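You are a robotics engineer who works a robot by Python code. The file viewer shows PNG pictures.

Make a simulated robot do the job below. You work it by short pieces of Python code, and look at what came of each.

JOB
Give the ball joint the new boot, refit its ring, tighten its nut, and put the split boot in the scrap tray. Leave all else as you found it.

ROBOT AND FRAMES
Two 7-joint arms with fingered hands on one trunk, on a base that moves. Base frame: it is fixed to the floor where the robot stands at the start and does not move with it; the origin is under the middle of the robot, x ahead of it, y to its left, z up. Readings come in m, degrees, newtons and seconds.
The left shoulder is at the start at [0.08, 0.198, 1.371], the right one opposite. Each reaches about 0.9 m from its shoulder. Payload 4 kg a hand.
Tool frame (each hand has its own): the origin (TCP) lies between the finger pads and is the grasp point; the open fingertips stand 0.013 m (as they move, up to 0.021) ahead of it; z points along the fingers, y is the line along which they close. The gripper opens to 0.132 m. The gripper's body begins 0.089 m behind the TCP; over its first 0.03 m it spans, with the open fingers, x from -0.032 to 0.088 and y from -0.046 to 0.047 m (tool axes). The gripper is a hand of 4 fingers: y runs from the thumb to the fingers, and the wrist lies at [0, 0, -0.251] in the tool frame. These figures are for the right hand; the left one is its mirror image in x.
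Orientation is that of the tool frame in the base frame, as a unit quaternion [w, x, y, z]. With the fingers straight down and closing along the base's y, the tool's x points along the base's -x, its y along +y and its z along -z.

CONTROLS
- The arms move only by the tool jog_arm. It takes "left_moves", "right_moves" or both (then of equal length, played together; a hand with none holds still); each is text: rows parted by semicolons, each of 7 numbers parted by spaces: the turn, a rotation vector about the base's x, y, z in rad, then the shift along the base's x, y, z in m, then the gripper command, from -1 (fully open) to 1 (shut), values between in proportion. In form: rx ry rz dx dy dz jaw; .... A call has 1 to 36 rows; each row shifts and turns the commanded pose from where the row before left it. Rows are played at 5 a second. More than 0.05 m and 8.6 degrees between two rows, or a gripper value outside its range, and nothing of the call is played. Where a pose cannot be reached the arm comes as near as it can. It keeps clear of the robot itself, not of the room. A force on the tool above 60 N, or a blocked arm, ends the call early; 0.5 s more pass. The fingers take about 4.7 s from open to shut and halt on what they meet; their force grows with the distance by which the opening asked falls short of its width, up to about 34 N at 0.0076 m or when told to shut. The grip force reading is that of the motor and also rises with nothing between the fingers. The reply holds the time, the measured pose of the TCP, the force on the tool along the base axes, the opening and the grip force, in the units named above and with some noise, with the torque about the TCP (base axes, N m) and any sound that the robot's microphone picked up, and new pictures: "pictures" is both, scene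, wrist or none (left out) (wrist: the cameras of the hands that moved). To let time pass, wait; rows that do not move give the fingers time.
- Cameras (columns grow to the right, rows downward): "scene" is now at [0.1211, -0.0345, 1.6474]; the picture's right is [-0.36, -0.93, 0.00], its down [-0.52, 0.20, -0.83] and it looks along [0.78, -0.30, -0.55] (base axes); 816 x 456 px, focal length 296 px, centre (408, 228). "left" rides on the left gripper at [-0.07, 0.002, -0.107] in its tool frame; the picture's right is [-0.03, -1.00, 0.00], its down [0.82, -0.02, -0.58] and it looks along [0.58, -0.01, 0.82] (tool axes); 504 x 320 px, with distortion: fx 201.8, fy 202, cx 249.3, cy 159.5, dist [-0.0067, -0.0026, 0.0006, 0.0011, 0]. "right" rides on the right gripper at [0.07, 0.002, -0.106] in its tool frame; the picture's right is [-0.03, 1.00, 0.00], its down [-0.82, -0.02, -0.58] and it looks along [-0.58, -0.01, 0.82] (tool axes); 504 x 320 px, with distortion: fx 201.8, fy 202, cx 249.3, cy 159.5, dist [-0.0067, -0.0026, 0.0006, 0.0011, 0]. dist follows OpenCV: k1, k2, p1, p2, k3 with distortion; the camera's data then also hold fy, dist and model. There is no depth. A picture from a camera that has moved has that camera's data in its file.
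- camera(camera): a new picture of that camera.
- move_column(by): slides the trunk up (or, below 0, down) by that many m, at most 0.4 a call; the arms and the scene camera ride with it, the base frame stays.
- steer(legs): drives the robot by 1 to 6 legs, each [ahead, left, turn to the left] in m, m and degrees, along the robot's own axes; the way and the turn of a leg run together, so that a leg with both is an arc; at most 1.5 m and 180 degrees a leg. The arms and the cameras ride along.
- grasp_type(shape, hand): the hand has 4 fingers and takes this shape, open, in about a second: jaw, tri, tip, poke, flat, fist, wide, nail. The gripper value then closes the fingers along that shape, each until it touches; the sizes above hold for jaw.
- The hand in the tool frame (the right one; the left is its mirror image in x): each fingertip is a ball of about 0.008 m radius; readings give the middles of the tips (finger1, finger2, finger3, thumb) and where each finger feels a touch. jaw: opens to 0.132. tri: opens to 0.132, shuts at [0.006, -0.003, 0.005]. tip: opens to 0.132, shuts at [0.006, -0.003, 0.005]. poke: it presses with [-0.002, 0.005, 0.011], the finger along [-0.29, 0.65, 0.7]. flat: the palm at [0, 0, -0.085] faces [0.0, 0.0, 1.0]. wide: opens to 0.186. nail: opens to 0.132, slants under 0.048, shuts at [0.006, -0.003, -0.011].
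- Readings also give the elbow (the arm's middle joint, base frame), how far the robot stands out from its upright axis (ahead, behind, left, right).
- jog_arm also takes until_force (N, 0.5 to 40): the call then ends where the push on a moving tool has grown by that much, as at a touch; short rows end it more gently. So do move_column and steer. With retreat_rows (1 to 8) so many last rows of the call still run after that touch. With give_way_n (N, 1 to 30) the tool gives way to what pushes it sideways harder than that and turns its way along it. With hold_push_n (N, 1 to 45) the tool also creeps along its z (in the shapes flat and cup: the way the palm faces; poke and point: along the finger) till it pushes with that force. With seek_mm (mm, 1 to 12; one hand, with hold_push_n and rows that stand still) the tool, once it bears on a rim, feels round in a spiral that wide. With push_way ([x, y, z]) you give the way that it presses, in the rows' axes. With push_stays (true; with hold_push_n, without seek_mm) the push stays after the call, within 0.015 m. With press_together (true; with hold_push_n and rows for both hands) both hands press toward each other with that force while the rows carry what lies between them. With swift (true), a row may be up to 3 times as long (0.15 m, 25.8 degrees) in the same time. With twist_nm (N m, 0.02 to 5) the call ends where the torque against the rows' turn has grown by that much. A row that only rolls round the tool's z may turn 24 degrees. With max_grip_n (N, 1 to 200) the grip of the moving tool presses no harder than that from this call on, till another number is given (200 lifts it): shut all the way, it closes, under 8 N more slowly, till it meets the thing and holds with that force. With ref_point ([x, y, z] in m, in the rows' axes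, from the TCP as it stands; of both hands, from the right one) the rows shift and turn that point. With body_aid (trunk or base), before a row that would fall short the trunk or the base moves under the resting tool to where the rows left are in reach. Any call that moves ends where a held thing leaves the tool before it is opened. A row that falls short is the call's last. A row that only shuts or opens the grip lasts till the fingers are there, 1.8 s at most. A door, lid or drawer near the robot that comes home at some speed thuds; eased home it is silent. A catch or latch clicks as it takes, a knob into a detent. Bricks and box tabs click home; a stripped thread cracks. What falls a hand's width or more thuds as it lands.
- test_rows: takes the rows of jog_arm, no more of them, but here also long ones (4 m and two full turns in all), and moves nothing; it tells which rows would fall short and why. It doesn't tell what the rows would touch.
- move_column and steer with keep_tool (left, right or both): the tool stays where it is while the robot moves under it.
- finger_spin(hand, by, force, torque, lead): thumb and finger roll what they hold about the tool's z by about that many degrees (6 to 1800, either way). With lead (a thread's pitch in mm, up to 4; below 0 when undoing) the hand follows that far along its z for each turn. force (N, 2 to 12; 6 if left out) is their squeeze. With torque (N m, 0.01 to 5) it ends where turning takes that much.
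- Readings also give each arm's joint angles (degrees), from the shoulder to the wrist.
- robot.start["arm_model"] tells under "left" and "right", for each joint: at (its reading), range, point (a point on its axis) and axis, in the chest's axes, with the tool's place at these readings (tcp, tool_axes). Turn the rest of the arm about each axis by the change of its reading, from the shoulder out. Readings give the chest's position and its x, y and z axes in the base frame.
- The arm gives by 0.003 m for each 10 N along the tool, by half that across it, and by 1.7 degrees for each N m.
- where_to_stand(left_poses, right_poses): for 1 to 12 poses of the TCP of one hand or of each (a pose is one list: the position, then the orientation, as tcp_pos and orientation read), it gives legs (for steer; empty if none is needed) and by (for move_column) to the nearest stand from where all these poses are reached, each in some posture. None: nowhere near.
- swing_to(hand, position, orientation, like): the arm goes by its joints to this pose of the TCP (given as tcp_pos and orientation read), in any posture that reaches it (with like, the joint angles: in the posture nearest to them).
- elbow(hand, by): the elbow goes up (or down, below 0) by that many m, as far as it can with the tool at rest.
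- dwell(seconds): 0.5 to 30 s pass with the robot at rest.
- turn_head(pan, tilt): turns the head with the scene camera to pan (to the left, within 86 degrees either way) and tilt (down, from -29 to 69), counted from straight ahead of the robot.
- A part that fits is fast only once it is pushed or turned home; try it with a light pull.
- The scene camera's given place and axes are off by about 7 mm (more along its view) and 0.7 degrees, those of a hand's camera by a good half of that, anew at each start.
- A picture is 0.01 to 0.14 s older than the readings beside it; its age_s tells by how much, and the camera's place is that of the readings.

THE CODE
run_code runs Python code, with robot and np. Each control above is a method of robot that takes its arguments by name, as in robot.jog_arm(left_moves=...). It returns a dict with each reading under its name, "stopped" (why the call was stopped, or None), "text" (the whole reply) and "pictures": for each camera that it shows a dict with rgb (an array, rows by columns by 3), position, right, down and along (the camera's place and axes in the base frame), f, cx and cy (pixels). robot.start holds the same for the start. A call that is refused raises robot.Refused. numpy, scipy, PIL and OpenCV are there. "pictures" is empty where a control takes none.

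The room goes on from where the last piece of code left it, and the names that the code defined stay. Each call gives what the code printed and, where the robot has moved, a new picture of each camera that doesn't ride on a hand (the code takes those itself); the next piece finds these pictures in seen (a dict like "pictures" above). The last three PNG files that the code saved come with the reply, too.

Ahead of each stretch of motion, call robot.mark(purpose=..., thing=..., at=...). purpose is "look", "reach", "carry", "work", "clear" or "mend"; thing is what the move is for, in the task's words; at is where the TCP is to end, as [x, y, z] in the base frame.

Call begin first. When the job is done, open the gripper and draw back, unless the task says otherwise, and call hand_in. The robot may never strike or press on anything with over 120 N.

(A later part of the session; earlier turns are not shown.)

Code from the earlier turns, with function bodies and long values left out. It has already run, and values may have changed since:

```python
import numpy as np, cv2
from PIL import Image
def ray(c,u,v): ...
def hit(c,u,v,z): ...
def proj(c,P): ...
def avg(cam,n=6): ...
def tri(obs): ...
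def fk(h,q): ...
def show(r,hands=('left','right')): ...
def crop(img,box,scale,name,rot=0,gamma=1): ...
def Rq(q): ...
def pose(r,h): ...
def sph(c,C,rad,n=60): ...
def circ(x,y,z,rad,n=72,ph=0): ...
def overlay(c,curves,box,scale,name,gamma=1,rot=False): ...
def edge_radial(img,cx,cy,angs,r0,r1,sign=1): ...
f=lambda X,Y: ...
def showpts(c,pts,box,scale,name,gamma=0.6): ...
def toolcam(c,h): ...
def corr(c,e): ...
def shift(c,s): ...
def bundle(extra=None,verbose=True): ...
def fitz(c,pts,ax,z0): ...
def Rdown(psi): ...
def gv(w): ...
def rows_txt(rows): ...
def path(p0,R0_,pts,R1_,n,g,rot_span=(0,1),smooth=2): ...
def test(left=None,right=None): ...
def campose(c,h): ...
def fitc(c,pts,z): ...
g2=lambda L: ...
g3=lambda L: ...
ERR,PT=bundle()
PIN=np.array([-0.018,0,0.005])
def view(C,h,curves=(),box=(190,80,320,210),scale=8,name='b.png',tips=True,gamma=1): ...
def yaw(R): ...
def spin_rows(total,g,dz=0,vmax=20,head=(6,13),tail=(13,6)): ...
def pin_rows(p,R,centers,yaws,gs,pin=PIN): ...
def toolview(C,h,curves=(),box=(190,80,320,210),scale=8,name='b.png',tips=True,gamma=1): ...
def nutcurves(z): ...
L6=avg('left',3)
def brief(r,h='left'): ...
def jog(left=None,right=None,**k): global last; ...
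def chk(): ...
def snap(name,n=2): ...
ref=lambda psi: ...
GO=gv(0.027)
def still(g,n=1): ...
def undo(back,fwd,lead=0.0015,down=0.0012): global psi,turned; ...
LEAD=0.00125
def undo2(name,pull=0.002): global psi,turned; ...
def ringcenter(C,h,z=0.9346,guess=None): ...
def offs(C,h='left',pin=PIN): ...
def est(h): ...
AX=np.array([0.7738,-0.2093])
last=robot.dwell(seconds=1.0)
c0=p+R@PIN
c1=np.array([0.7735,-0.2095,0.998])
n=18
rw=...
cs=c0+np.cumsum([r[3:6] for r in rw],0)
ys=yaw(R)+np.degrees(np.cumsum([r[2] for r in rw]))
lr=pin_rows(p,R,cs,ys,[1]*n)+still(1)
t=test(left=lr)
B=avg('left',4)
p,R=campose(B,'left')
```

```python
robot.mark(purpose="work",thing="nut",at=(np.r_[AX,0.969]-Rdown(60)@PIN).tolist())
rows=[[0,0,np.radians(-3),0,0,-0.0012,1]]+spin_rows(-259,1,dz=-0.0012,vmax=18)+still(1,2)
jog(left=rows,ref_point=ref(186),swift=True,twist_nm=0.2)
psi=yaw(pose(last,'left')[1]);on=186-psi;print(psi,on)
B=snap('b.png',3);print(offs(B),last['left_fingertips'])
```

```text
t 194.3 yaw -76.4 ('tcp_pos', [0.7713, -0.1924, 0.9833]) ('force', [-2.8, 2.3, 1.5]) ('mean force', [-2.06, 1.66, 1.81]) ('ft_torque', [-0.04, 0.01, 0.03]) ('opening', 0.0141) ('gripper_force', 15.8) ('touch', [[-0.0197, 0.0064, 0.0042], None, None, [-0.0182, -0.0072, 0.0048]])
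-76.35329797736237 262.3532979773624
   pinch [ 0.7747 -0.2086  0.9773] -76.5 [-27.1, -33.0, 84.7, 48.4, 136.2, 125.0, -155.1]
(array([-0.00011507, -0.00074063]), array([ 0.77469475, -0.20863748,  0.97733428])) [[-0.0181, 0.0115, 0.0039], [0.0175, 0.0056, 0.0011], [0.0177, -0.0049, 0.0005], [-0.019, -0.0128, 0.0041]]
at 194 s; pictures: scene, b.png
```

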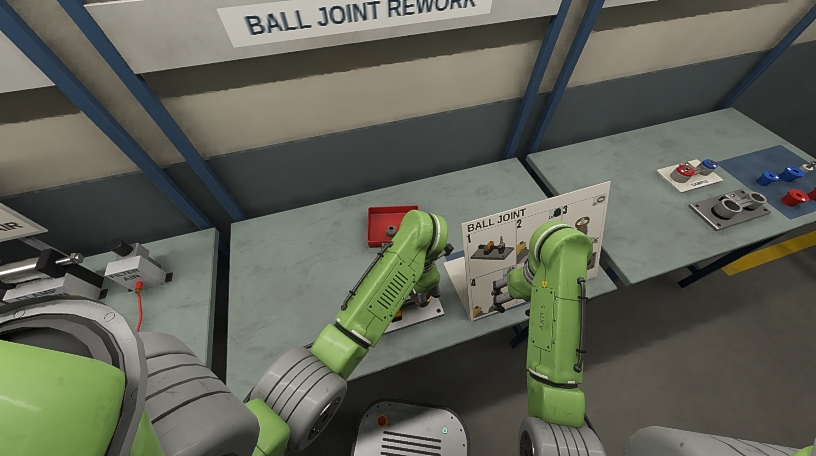

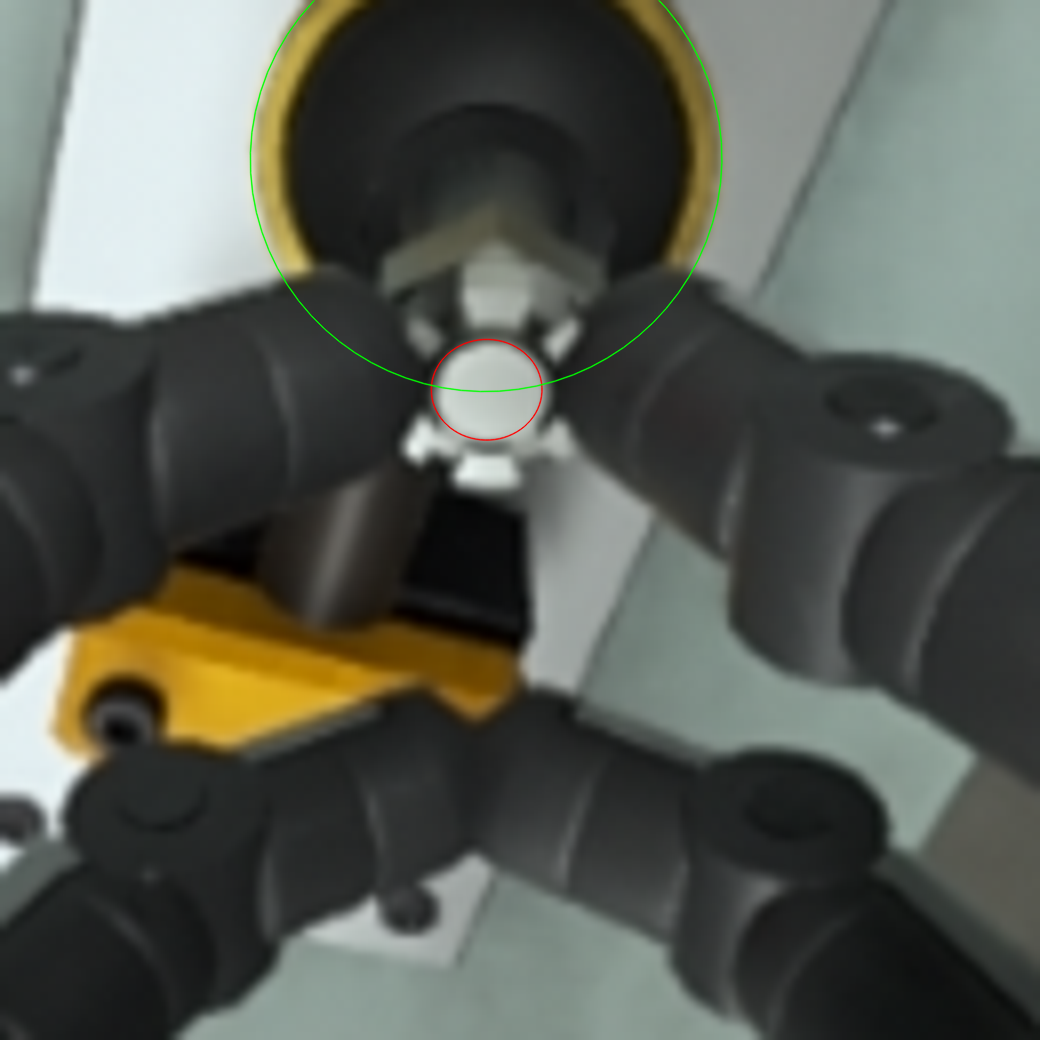

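```python
psi=-76.4
def screw(name,dz_back,grip=20,tw=0.2,back=300,fwd=300,vmax=18):
    global psi,on
    jog(left=still(GO)+spin_rows(back,GO,dz=dz_back,vmax=22),ref_point=ref(psi),swift=True);chk();psi+=back
    jog(left=still(1)+spin_rows(-fwd,1,dz=-LEAD*fwd/360-0.0005,vmax=vmax)+still(1,2),ref_point=ref(psi),swift=True,twist_nm=tw,max_grip_n=grip)
    y=yaw(pose(last,'left')[1]);y=y+360 if y<-100 else y
    on+=psi-y;psi=y;print('on',on,'psi',psi,last['left_fingertips'][0],last['left_fingertips'][3])
    C=snap(name,3);print(offs(C));return C
A=screw('a.png',-0.005,back=298,fwd=298)
if not last['stopped']: B=screw('b.png',0.0005)
```

```text
t 199.7 yaw -138.1 ('tcp_pos', [0.7888, -0.197, 0.9727]) ('force', [-0.4, 0.9, -0.5]) ('ft_torque', [-0.03, -0.01, 0.02]) ('opening', 0.0267) ('gripper_force', 0.1)
t 205.2 yaw -76.4 ('tcp_pos', [0.7696, -0.1921, 0.9727]) ('force', [-4.1, 2.3, 0.2]) ('mean force', [-3.52, 1.76, -0.02]) ('ft_torque', [0.03, 0.01, -0.05]) ('opening', 0.0071) ('gripper_force', 19.4) ('touch', [[-0.0189, 0.0092, 0.0052], None, None, [-0.0182, -0.0077, 0.004]])
on 560.3059324411539 psi -76.35263446379152 [-0.0183, 0.0145, 0.0052] [-0.0186, -0.0129, 0.0042]
   pinch [ 0.7719 -0.2098  0.9675] -76.3 [-27.4, -31.3, 80.2, 51.3, 135.9, 125.1, -154.9]
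(array([ 0.00048111, -0.00078469]), array([ 0.7718636, -0.209775 ,  0.9674737]))
t 209.9 yaw -136.1 ('tcp_pos', [0.7874, -0.1982, 0.9719]) ('force', [-0.2, 0.7, 0.0]) ('ft_torque', [-0.03, -0.02, 0.04]) ('opening', 0.0279) ('gripper_force', 0.1)
t 216.5 yaw -76.2 ('tcp_pos', [0.7705, -0.1941, 0.9707]) ('force', [1.1, 2.4, -2.4]) ('mean force', [0.52, 1.22, -0.39]) ('ft_torque', [0.14, 0.0, 0.04]) ('opening', 0.0091) ('gripper_force', 20.3) ('touch', [[-0.0191, 0.0078, 0.0051], None, None, [-0.0175, -0.0092, 0.0037]])
on 860.1440362041257 psi -76.19073822676326 [-0.0179, 0.0124, 0.005] [-0.0176, -0.0135, 0.0041]
   pinch [ 0.7741 -0.2102  0.9657] -76.2 [-27.6, -31.3, 80.8, 50.0, 135.9, 124.8, -154.3]
(array([-6.22194064e-05, -5.07166941e-05]), array([ 0.77405525, -0.21017969,  0.96574273]))
at 216 s; pictures: scene, a.png, b.png
```

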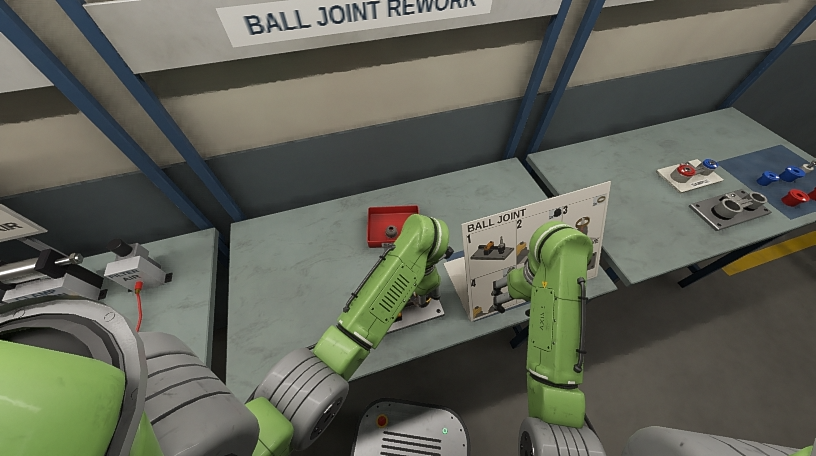

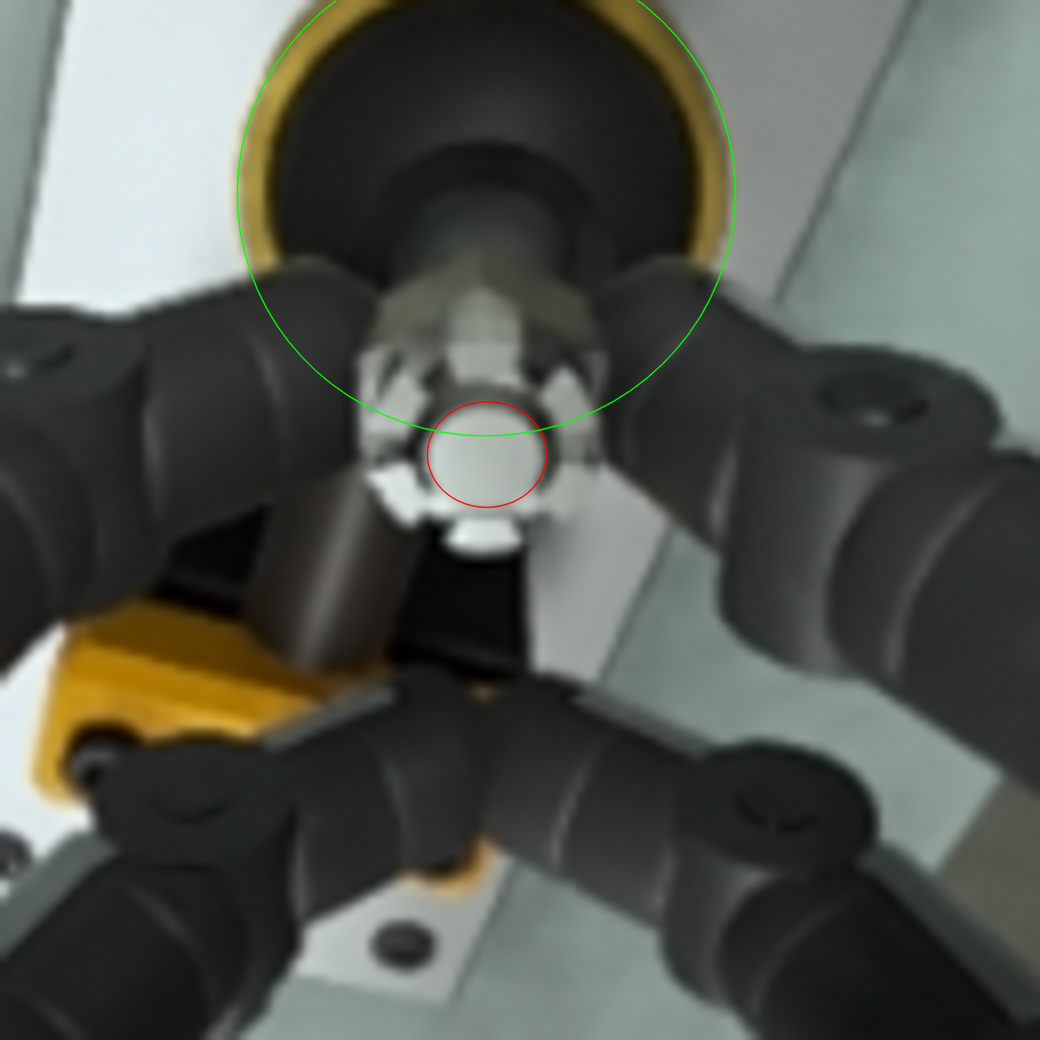

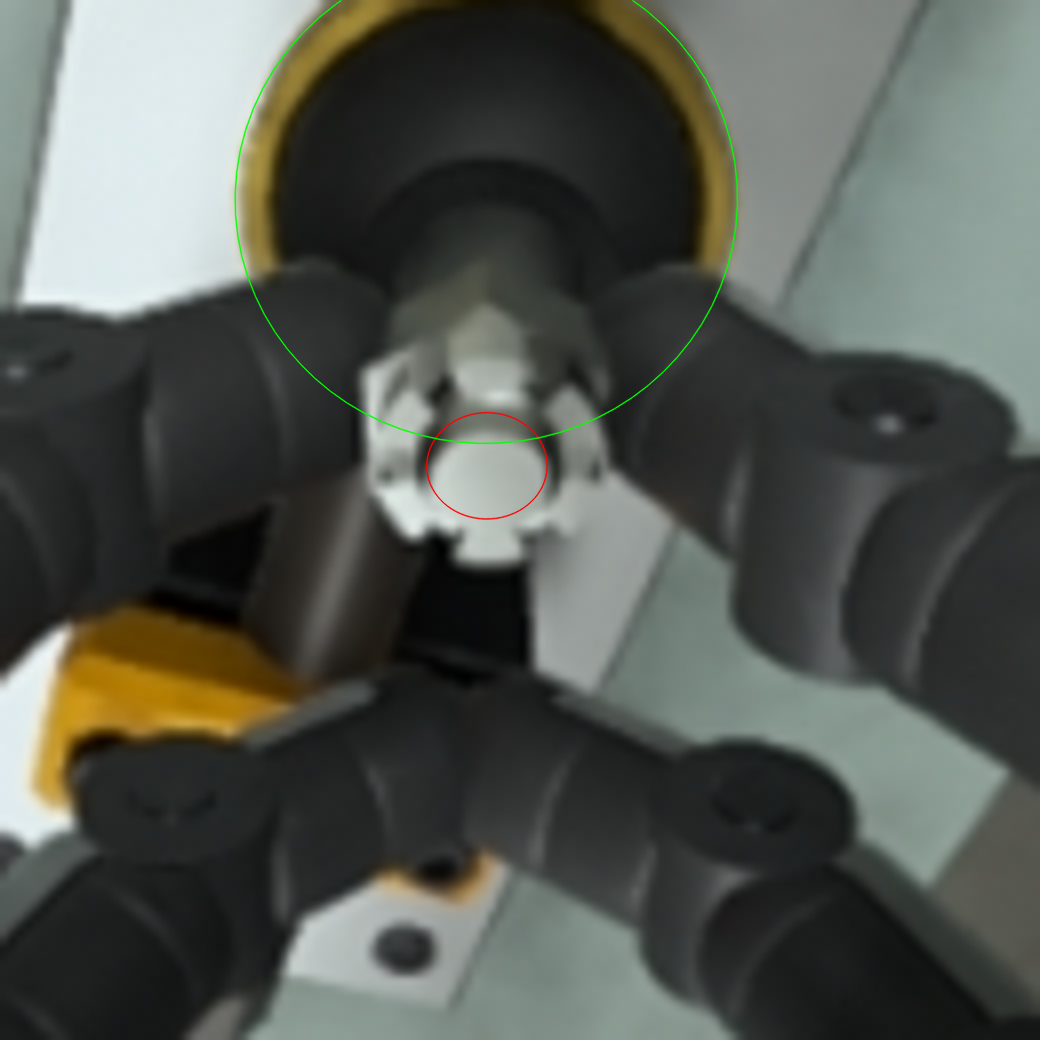

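```python
LEAD=0.0006
A=screw('a.png',0.0045)
```

```text
t 221.8 yaw -136.2 ('tcp_pos', [0.7874, -0.1986, 0.9755]) ('force', [-0.1, 0.2, -0.9]) ('ft_torque', [0.03, -0.02, 0.02]) ('opening', 0.0284) ('gripper_force', 0.0)
t 227.6 yaw -76.5 ('tcp_pos', [0.7695, -0.1915, 0.9728]) ('force', [-0.1, -1.5, 2.1]) ('mean force', [-0.51, -0.56, 0.89]) ('ft_torque', [-0.06, 0.01, 0.03]) ('opening', 0.0086) ('gripper_force', 19.9) ('touch', [[-0.0192, 0.0095, 0.0038], None, None, [-0.0179, -0.0081, 0.0051]])
on 1160.4673317317909 psi -76.51403375442851 [-0.0178, 0.0135, 0.0048] [-0.0184, -0.0131, 0.0051]
   pinch [ 0.7729 -0.209   0.9687] -76.5 [-27.2, -32.0, 80.4, 51.9, 136.3, 124.8, -155.1]
(array([ 0.00043076, -0.00034341]), array([ 0.7728894 , -0.20904114,  0.96869153]))
at 228 s; pictures: scene, a.png
```

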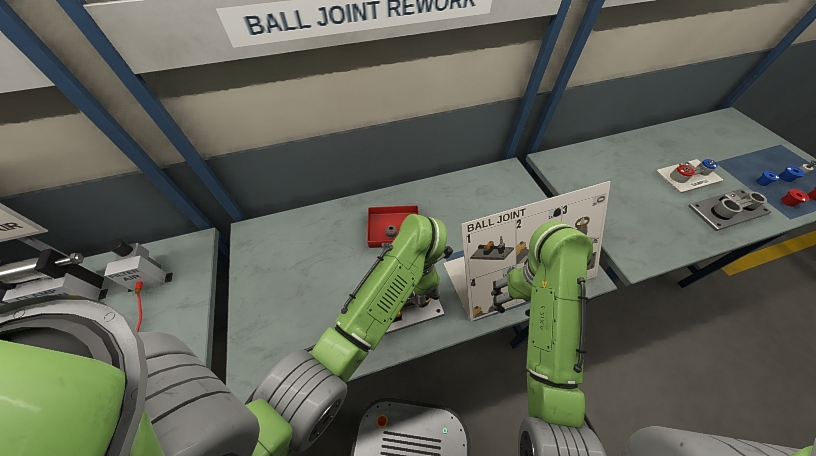

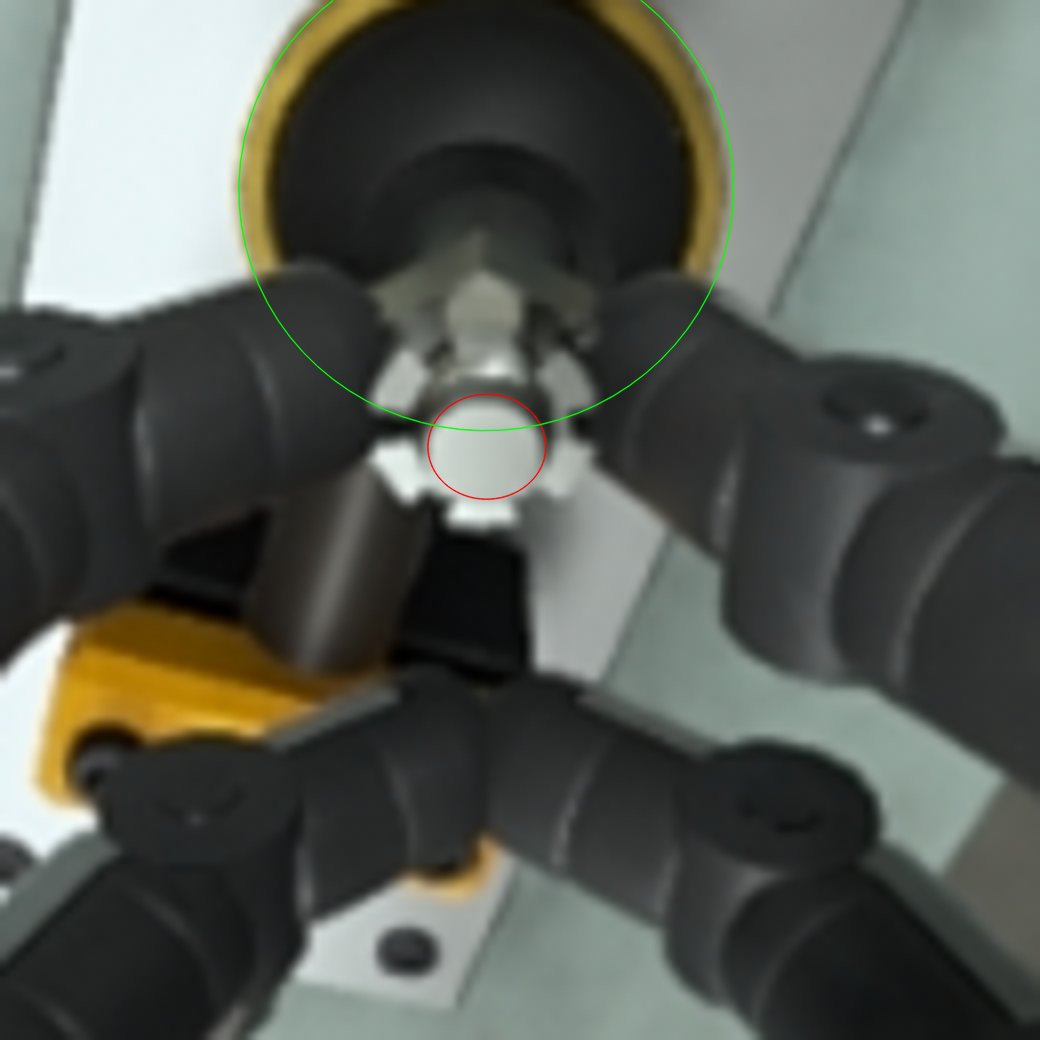

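```python
A=screw('a.png',0.0007,grip=28,tw=0.15,vmax=11)
print(last['text'])
```

```text
t 232.3 yaw -136.3 ('tcp_pos', [0.7881, -0.1971, 0.9755]) ('force', [-0.4, 0.4, 0.9]) ('ft_torque', [-0.03, -0.03, -0.02]) ('opening', 0.0278) ('gripper_force', 0.0)
t 240.1 yaw -71.4 ('tcp_pos', [0.768, -0.1938, 0.9733]) ('force', [-2.6, 1.1, 0.1]) ('ft_torque', [0.01, 0.0, 0.19]) ('opening', 0.0083) ('gripper_force', 28.6) ('touch', [[-0.0189, 0.0088, 0.0049], None, None, [-0.0195, -0.0081, 0.0039]])
   >> stopped in row 29 (left hand): the torque grew by the amount asked; the commanded pose is now the measured one
on 1455.3104338117105 psi -71.35713583434823 [-0.0183, 0.0142, 0.0054] [-0.02, -0.0127, 0.004]
   pinch [ 0.7732 -0.2086  0.9678] -71.4 [-27.5, -31.4, 81.0, 50.3, 135.6, 125.7, -150.1]
(array([ 0.00098241, -0.00125071]), array([ 0.77323871, -0.20856595,  0.96782313]))
clock: 240.1
left_tcp_pos: [0.768, -0.1938, 0.9733]
left_orientation: [-0.007, 0.583, 0.812, 0.002]
left_force: [-2.6, 1.1, 0.1]
left_ft_torque: [0.01, 0.0, 0.19]
left_opening: 0.0083
left_gripper_force: 28.6
left_shape: tip
left_fingertips: [[-0.0183, 0.0142, 0.0054], [0.0182, 0.0048, 0.0035], [0.0176, -0.0043, 0.0033], [-0.02, -0.0127, 0.004]]
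left_touch: [[-0.0189, 0.0088, 0.0049], -, -, [-0.0195, -0.0081, 0.0039]]
left_joint angles: [-27.5, -31.4, 81.0, 50.3, 135.6, 125.7, -150.1]
left_elbow: [0.5956, 0.0588, 1.2103]
right_tcp_pos: [0.6531, -0.3919, 1.001]
right_orientation: [-0.001, 0.242, 0.97, 0.0]
right_force: [-1.5, 0.6, -0.2]
right_ft_torque: [0.03, -0.02, 0.03]
right_opening: 0.0472
right_gripper_force: 0.0
right_shape: jaw
right_fingertips: [[0.0172, 0.031, 0.0049], [-0.018, 0.0304, 0.0056], [-0.018, -0.0313, 0.0052], [0.0182, -0.0306, 0.0049]]
right_joint angles: [0.9, -28.6, 55.2, 89.5, 112.1, 157.1, 21.1]
right_elbow: [0.4001, -0.2489, 1.1531]
left joints allow a turn about the tool's z of: [20.0, -350.0]
trunk travel left (down, up): [-0.842, -0.002]
robot x, y, heading: [0.3975, -0.0264, -27.8]
stands out: [0.486, 0.275, 0.315, 0.275]
chest position: [0.398, -0.0271, 1.4327]
chest axes: [[0.8827, -0.47, -0.0012], [0.47, 0.8827, 0.0002], [0.001, -0.0008, 1.0]]
head pan, tilt: [8.0, 55.0]
stops so far: 1
stopped in row 29 (left hand): the torque grew by the amount asked; the commanded pose is now the measured one
at 240 s; pictures: scene, a.png
```

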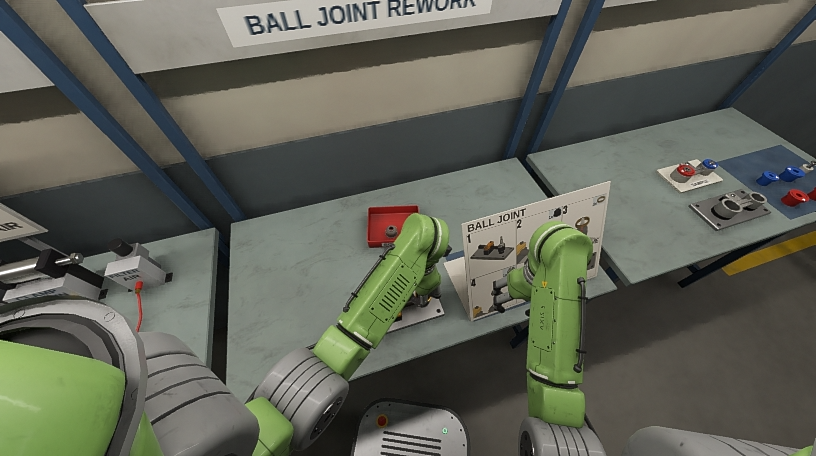

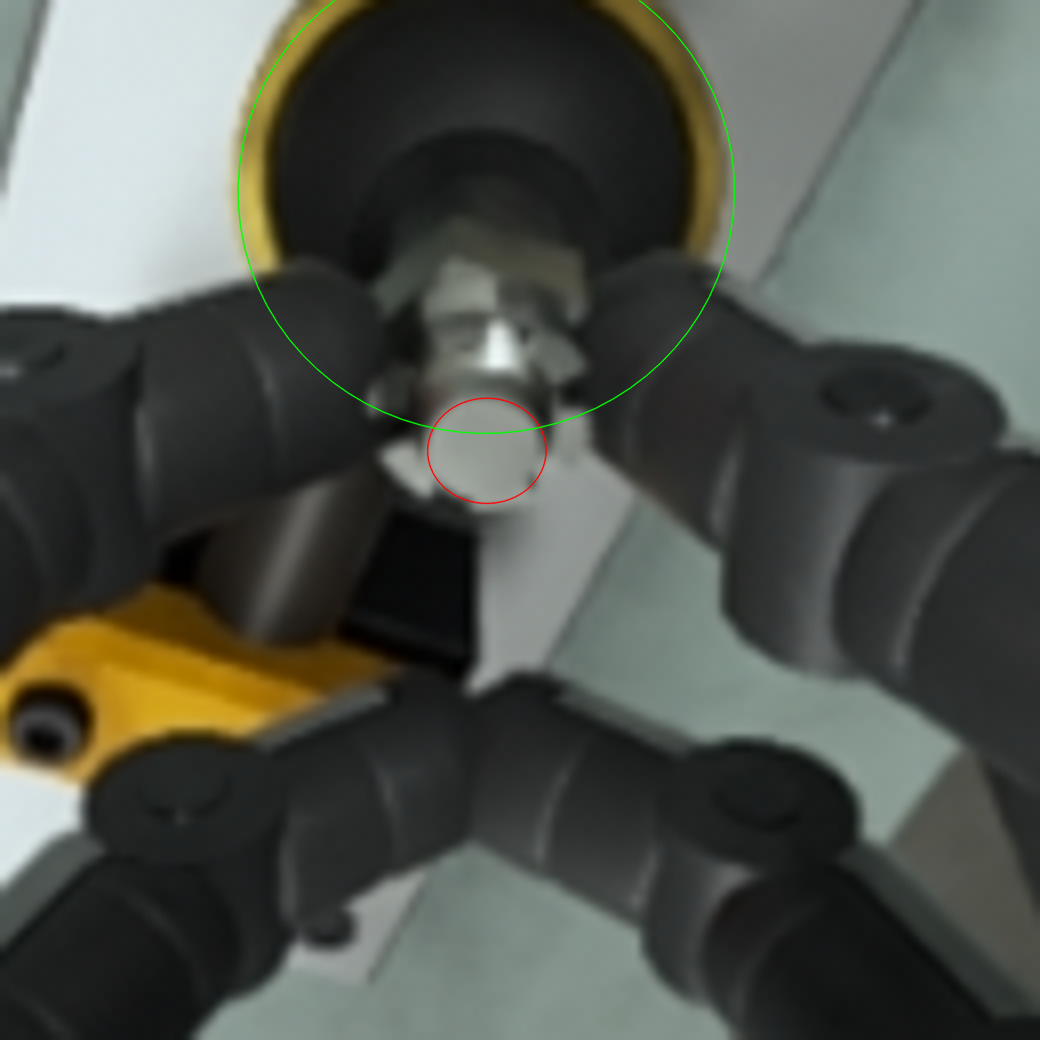

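```python
def topview(C,z,half=0.014,px=420):
    c=corr(C,ERR['left']);x,_=ringcenter(C,'left');g=np.linspace(-half,half,px);X,Y=np.meshgrid(g,-g)
    uv=proj(c,np.stack([x[0]+X.ravel(),x[1]+Y.ravel(),z+0*X.ravel()],1)).reshape(px,px,2).astype(np.float32)-0.5
    return cv2.remap((255*(C['rgb']/255.)**0.7).astype(np.uint8),uv[...,0],uv[...,1],cv2.INTER_CUBIC)
T0=avg('left',4)
jog(left=still(1)+[[0,0,np.radians(-1.5),0,0,0,1]]*4+still(1,2),ref_point=ref(psi),twist_nm=0.15,max_grip_n=200)
psi=yaw(pose(last,'left')[1])
T1=snap('a.png',4);print(last['left_fingertips'])
Image.fromarray(np.hstack([topview(T0,0.974),topview(T1,0.974),topview(L6,0.974)])).save('b.png')
```

```text
t 242.1 yaw -76.2 ('tcp_pos', [0.7703, -0.1926, 0.9734]) ('force', [-1.2, 1.7, 0.2]) ('ft_torque', [0.08, -0.02, 0.44]) ('opening', 0.0084) ('gripper_force', 34.1) ('touch', [[-0.02, 0.0106, 0.0049], None, None, [-0.0182, -0.0081, 0.0039]])
   >> stopped in row 6 (left hand): the torque grew by the amount asked; the commanded pose is now the measured one
   pinch [ 0.7728 -0.21    0.9688] -76.1 [-27.3, -31.3, 81.7, 49.2, 135.8, 125.6, -155.0]
[[-0.0183, 0.0142, 0.0054], [0.0182, 0.0046, 0.003], [0.0176, -0.0043, 0.0033], [-0.0179, -0.0125, 0.0044]]
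at 242 s; pictures: scene, a.png, b.png
```

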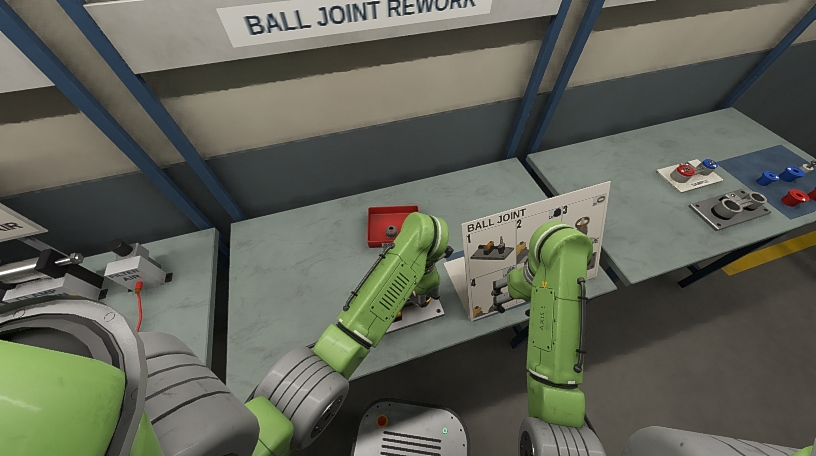

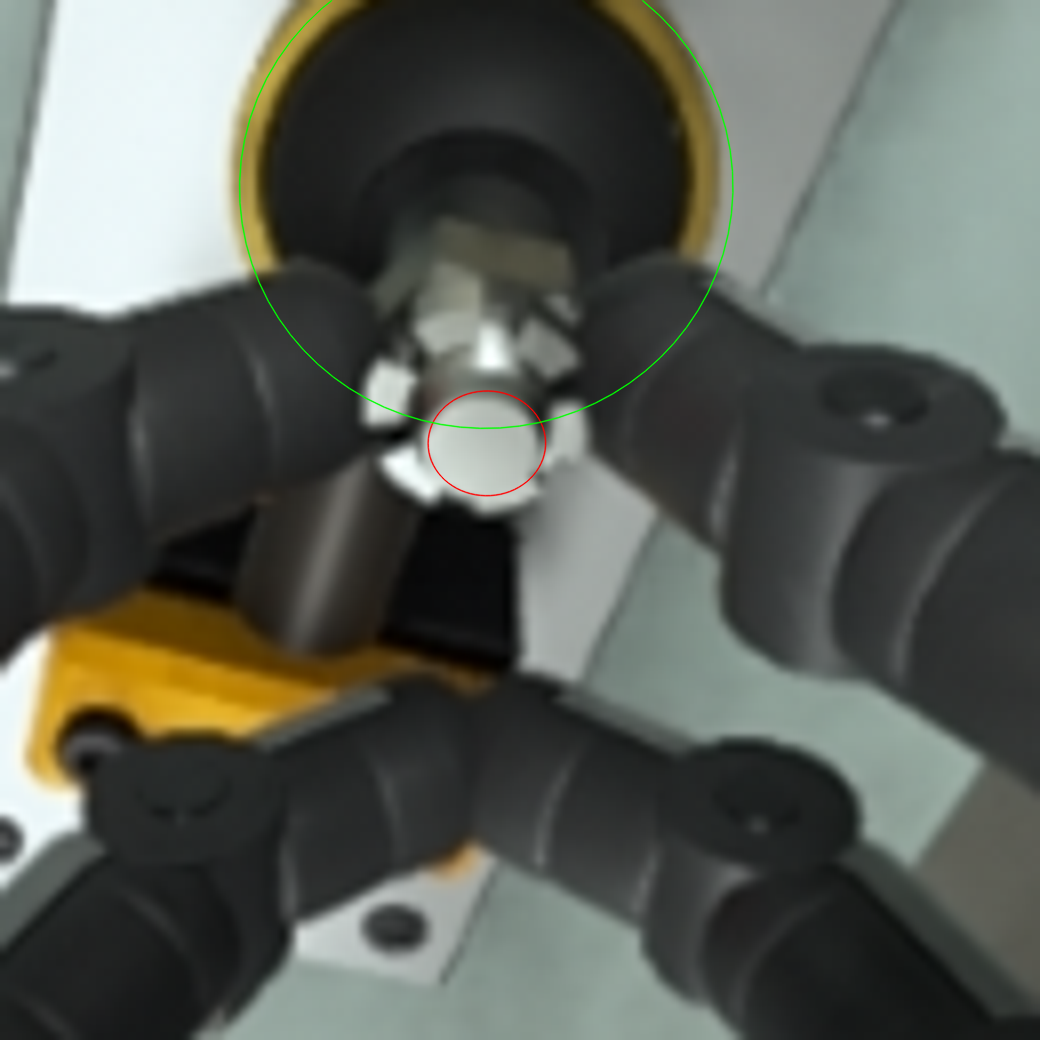

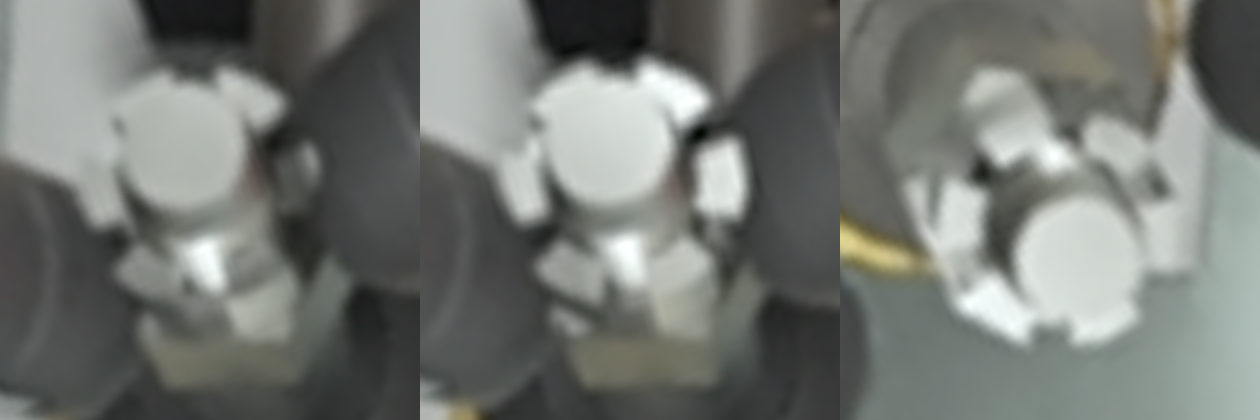

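```python
tl=np.array([0.745,-0.05,1.04])
robot.mark(purpose="clear",thing="nut",at=tl.tolist())
jog(left=still(gv(0.034)));chk()
p,R=est('left');n=14
lr=path(p,R,[p+[0,0.002,0.05],tl],Rdown(-28),n,[gv(0.04)]*3+[-1]*(n-3),rot_span=(0.25,1))
t=test(left=lr,right=still(-1,n))
if t.startswith('every'):
    jog(left=lr,right=still(-1,n))
    F=avg('left',4);crop(F['rgb'],(0,0,504,320),2.5,'a.png')
    SF=avg('scene',4);crop(SF['rgb'],(340,170,620,345),5,'b.png')
    RF=avg('right',3);crop(RF['rgb'],(0,0,504,320),2.5,'c.png')
```

```text
t 244.2 yaw -76.8 ('tcp_pos', [0.7696, -0.1916, 0.9785]) ('force', [0.4, 0.4, -0.2]) ('mean force', [-0.06, 0.01, -0.45]) ('ft_torque', [0.01, 0.01, 0.0]) ('opening', 0.0364) ('gripper_force', 0.0)
TEST every row is in reach
left fingertips at the last pose, as now bent (base frame): [[0.773, -0.037, 1.032], [0.741, -0.021, 1.032], [0.718, -0.064, 1.032], [0.75, -0.083, 1.032]]
right fingertips at the last pose, as now bent (base frame): [[0.651, -0.355, 0.997], [0.683, -0.372, 0.997], [0.654, -0.427, 0.997], [0.622, -0.41, 0.997]]
t 247.5 yaw -27.8 ('tcp_pos', [0.7463, -0.0492, 1.0366]) ('force', [0.0, 0.5, 0.5]) ('ft_torque', [-0.03, 0.0, 0.01]) ('opening', 0.1316) ('gripper_force', 0.0)
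t 247.5 yaw -28.0 ('tcp_pos', [0.6529, -0.3916, 1.0012]) ('force', [0.7, -0.1, -0.3]) ('ft_torque', [0.02, 0.0, 0.0]) ('opening', 0.1318) ('gripper_force', 0.1)
at 247 s; pictures: scene, a.png, b.png, c.png
```

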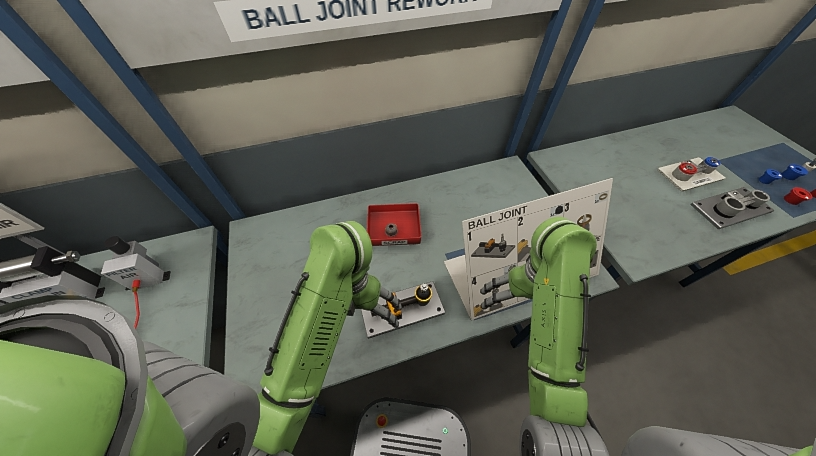

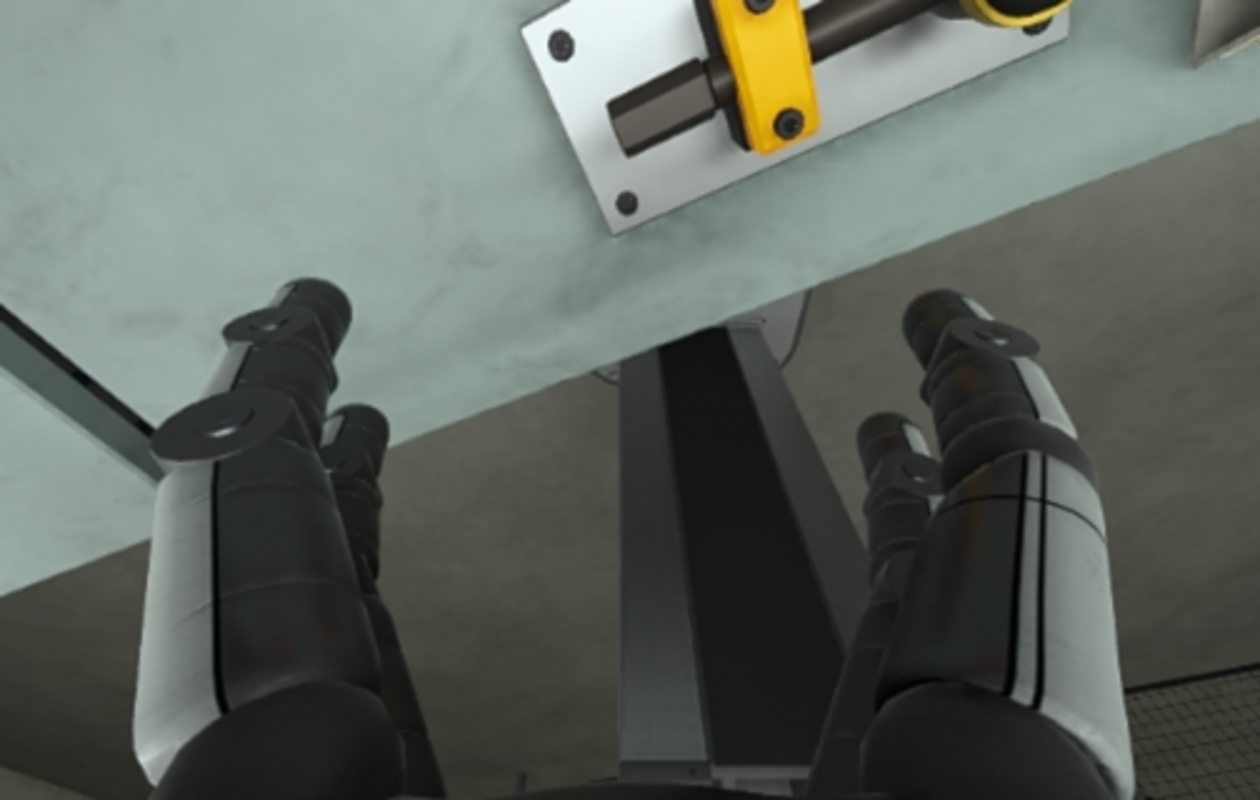

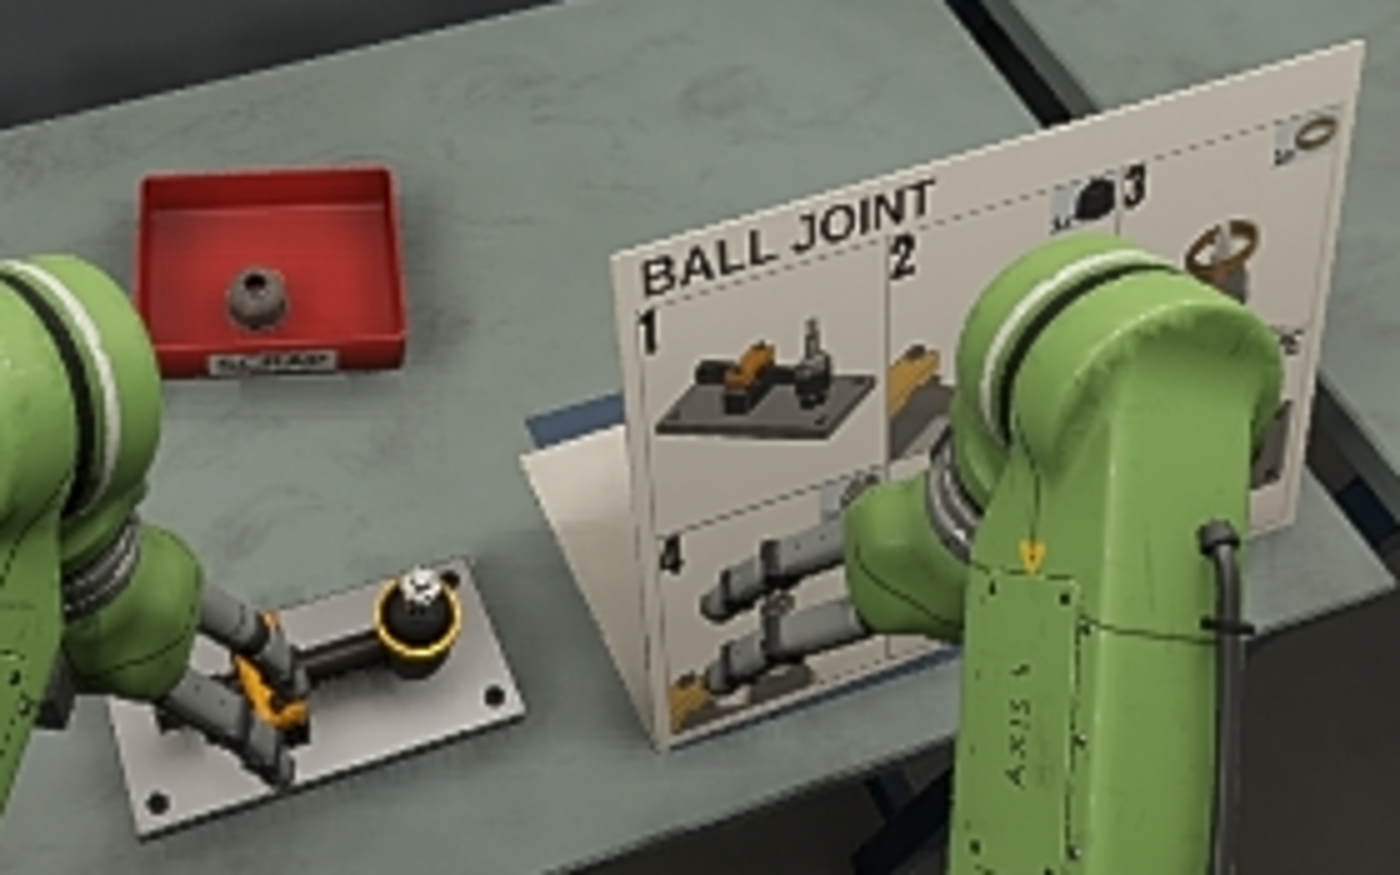

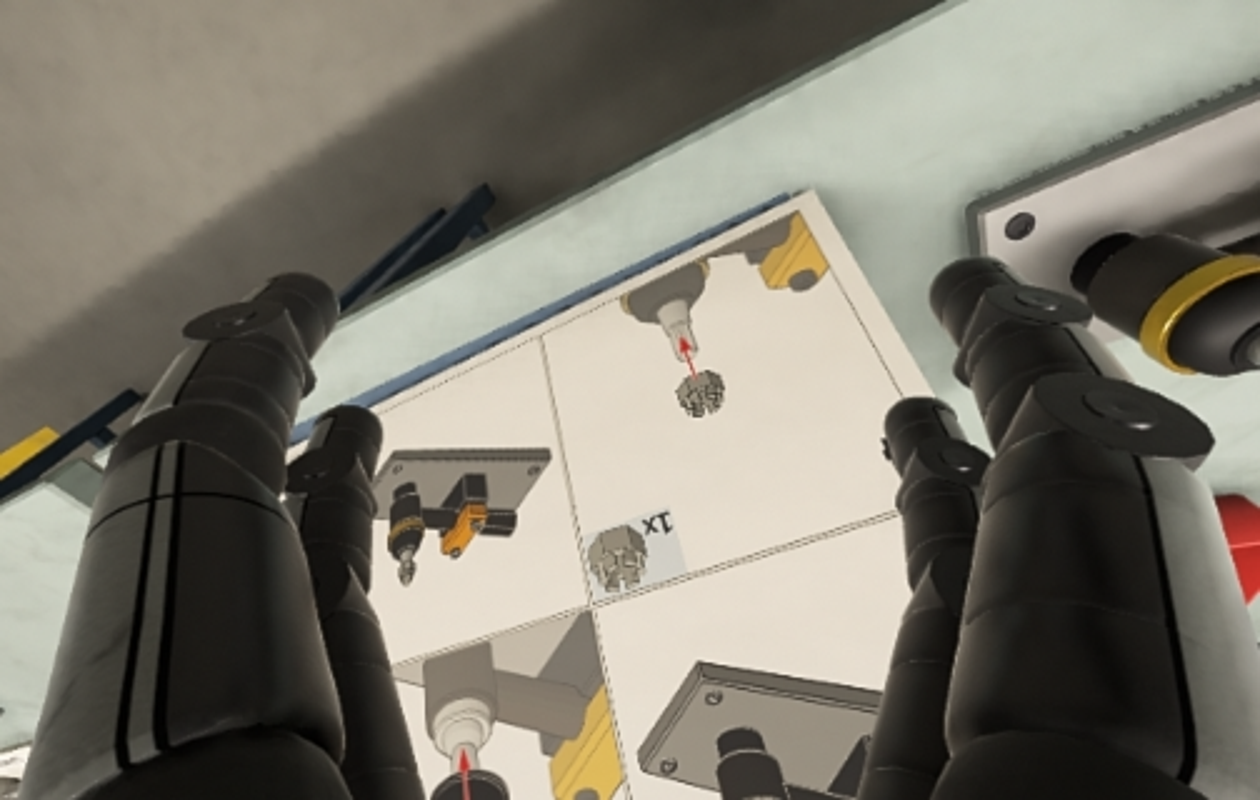

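Request:
hand_in()

```text
Handed in.
```

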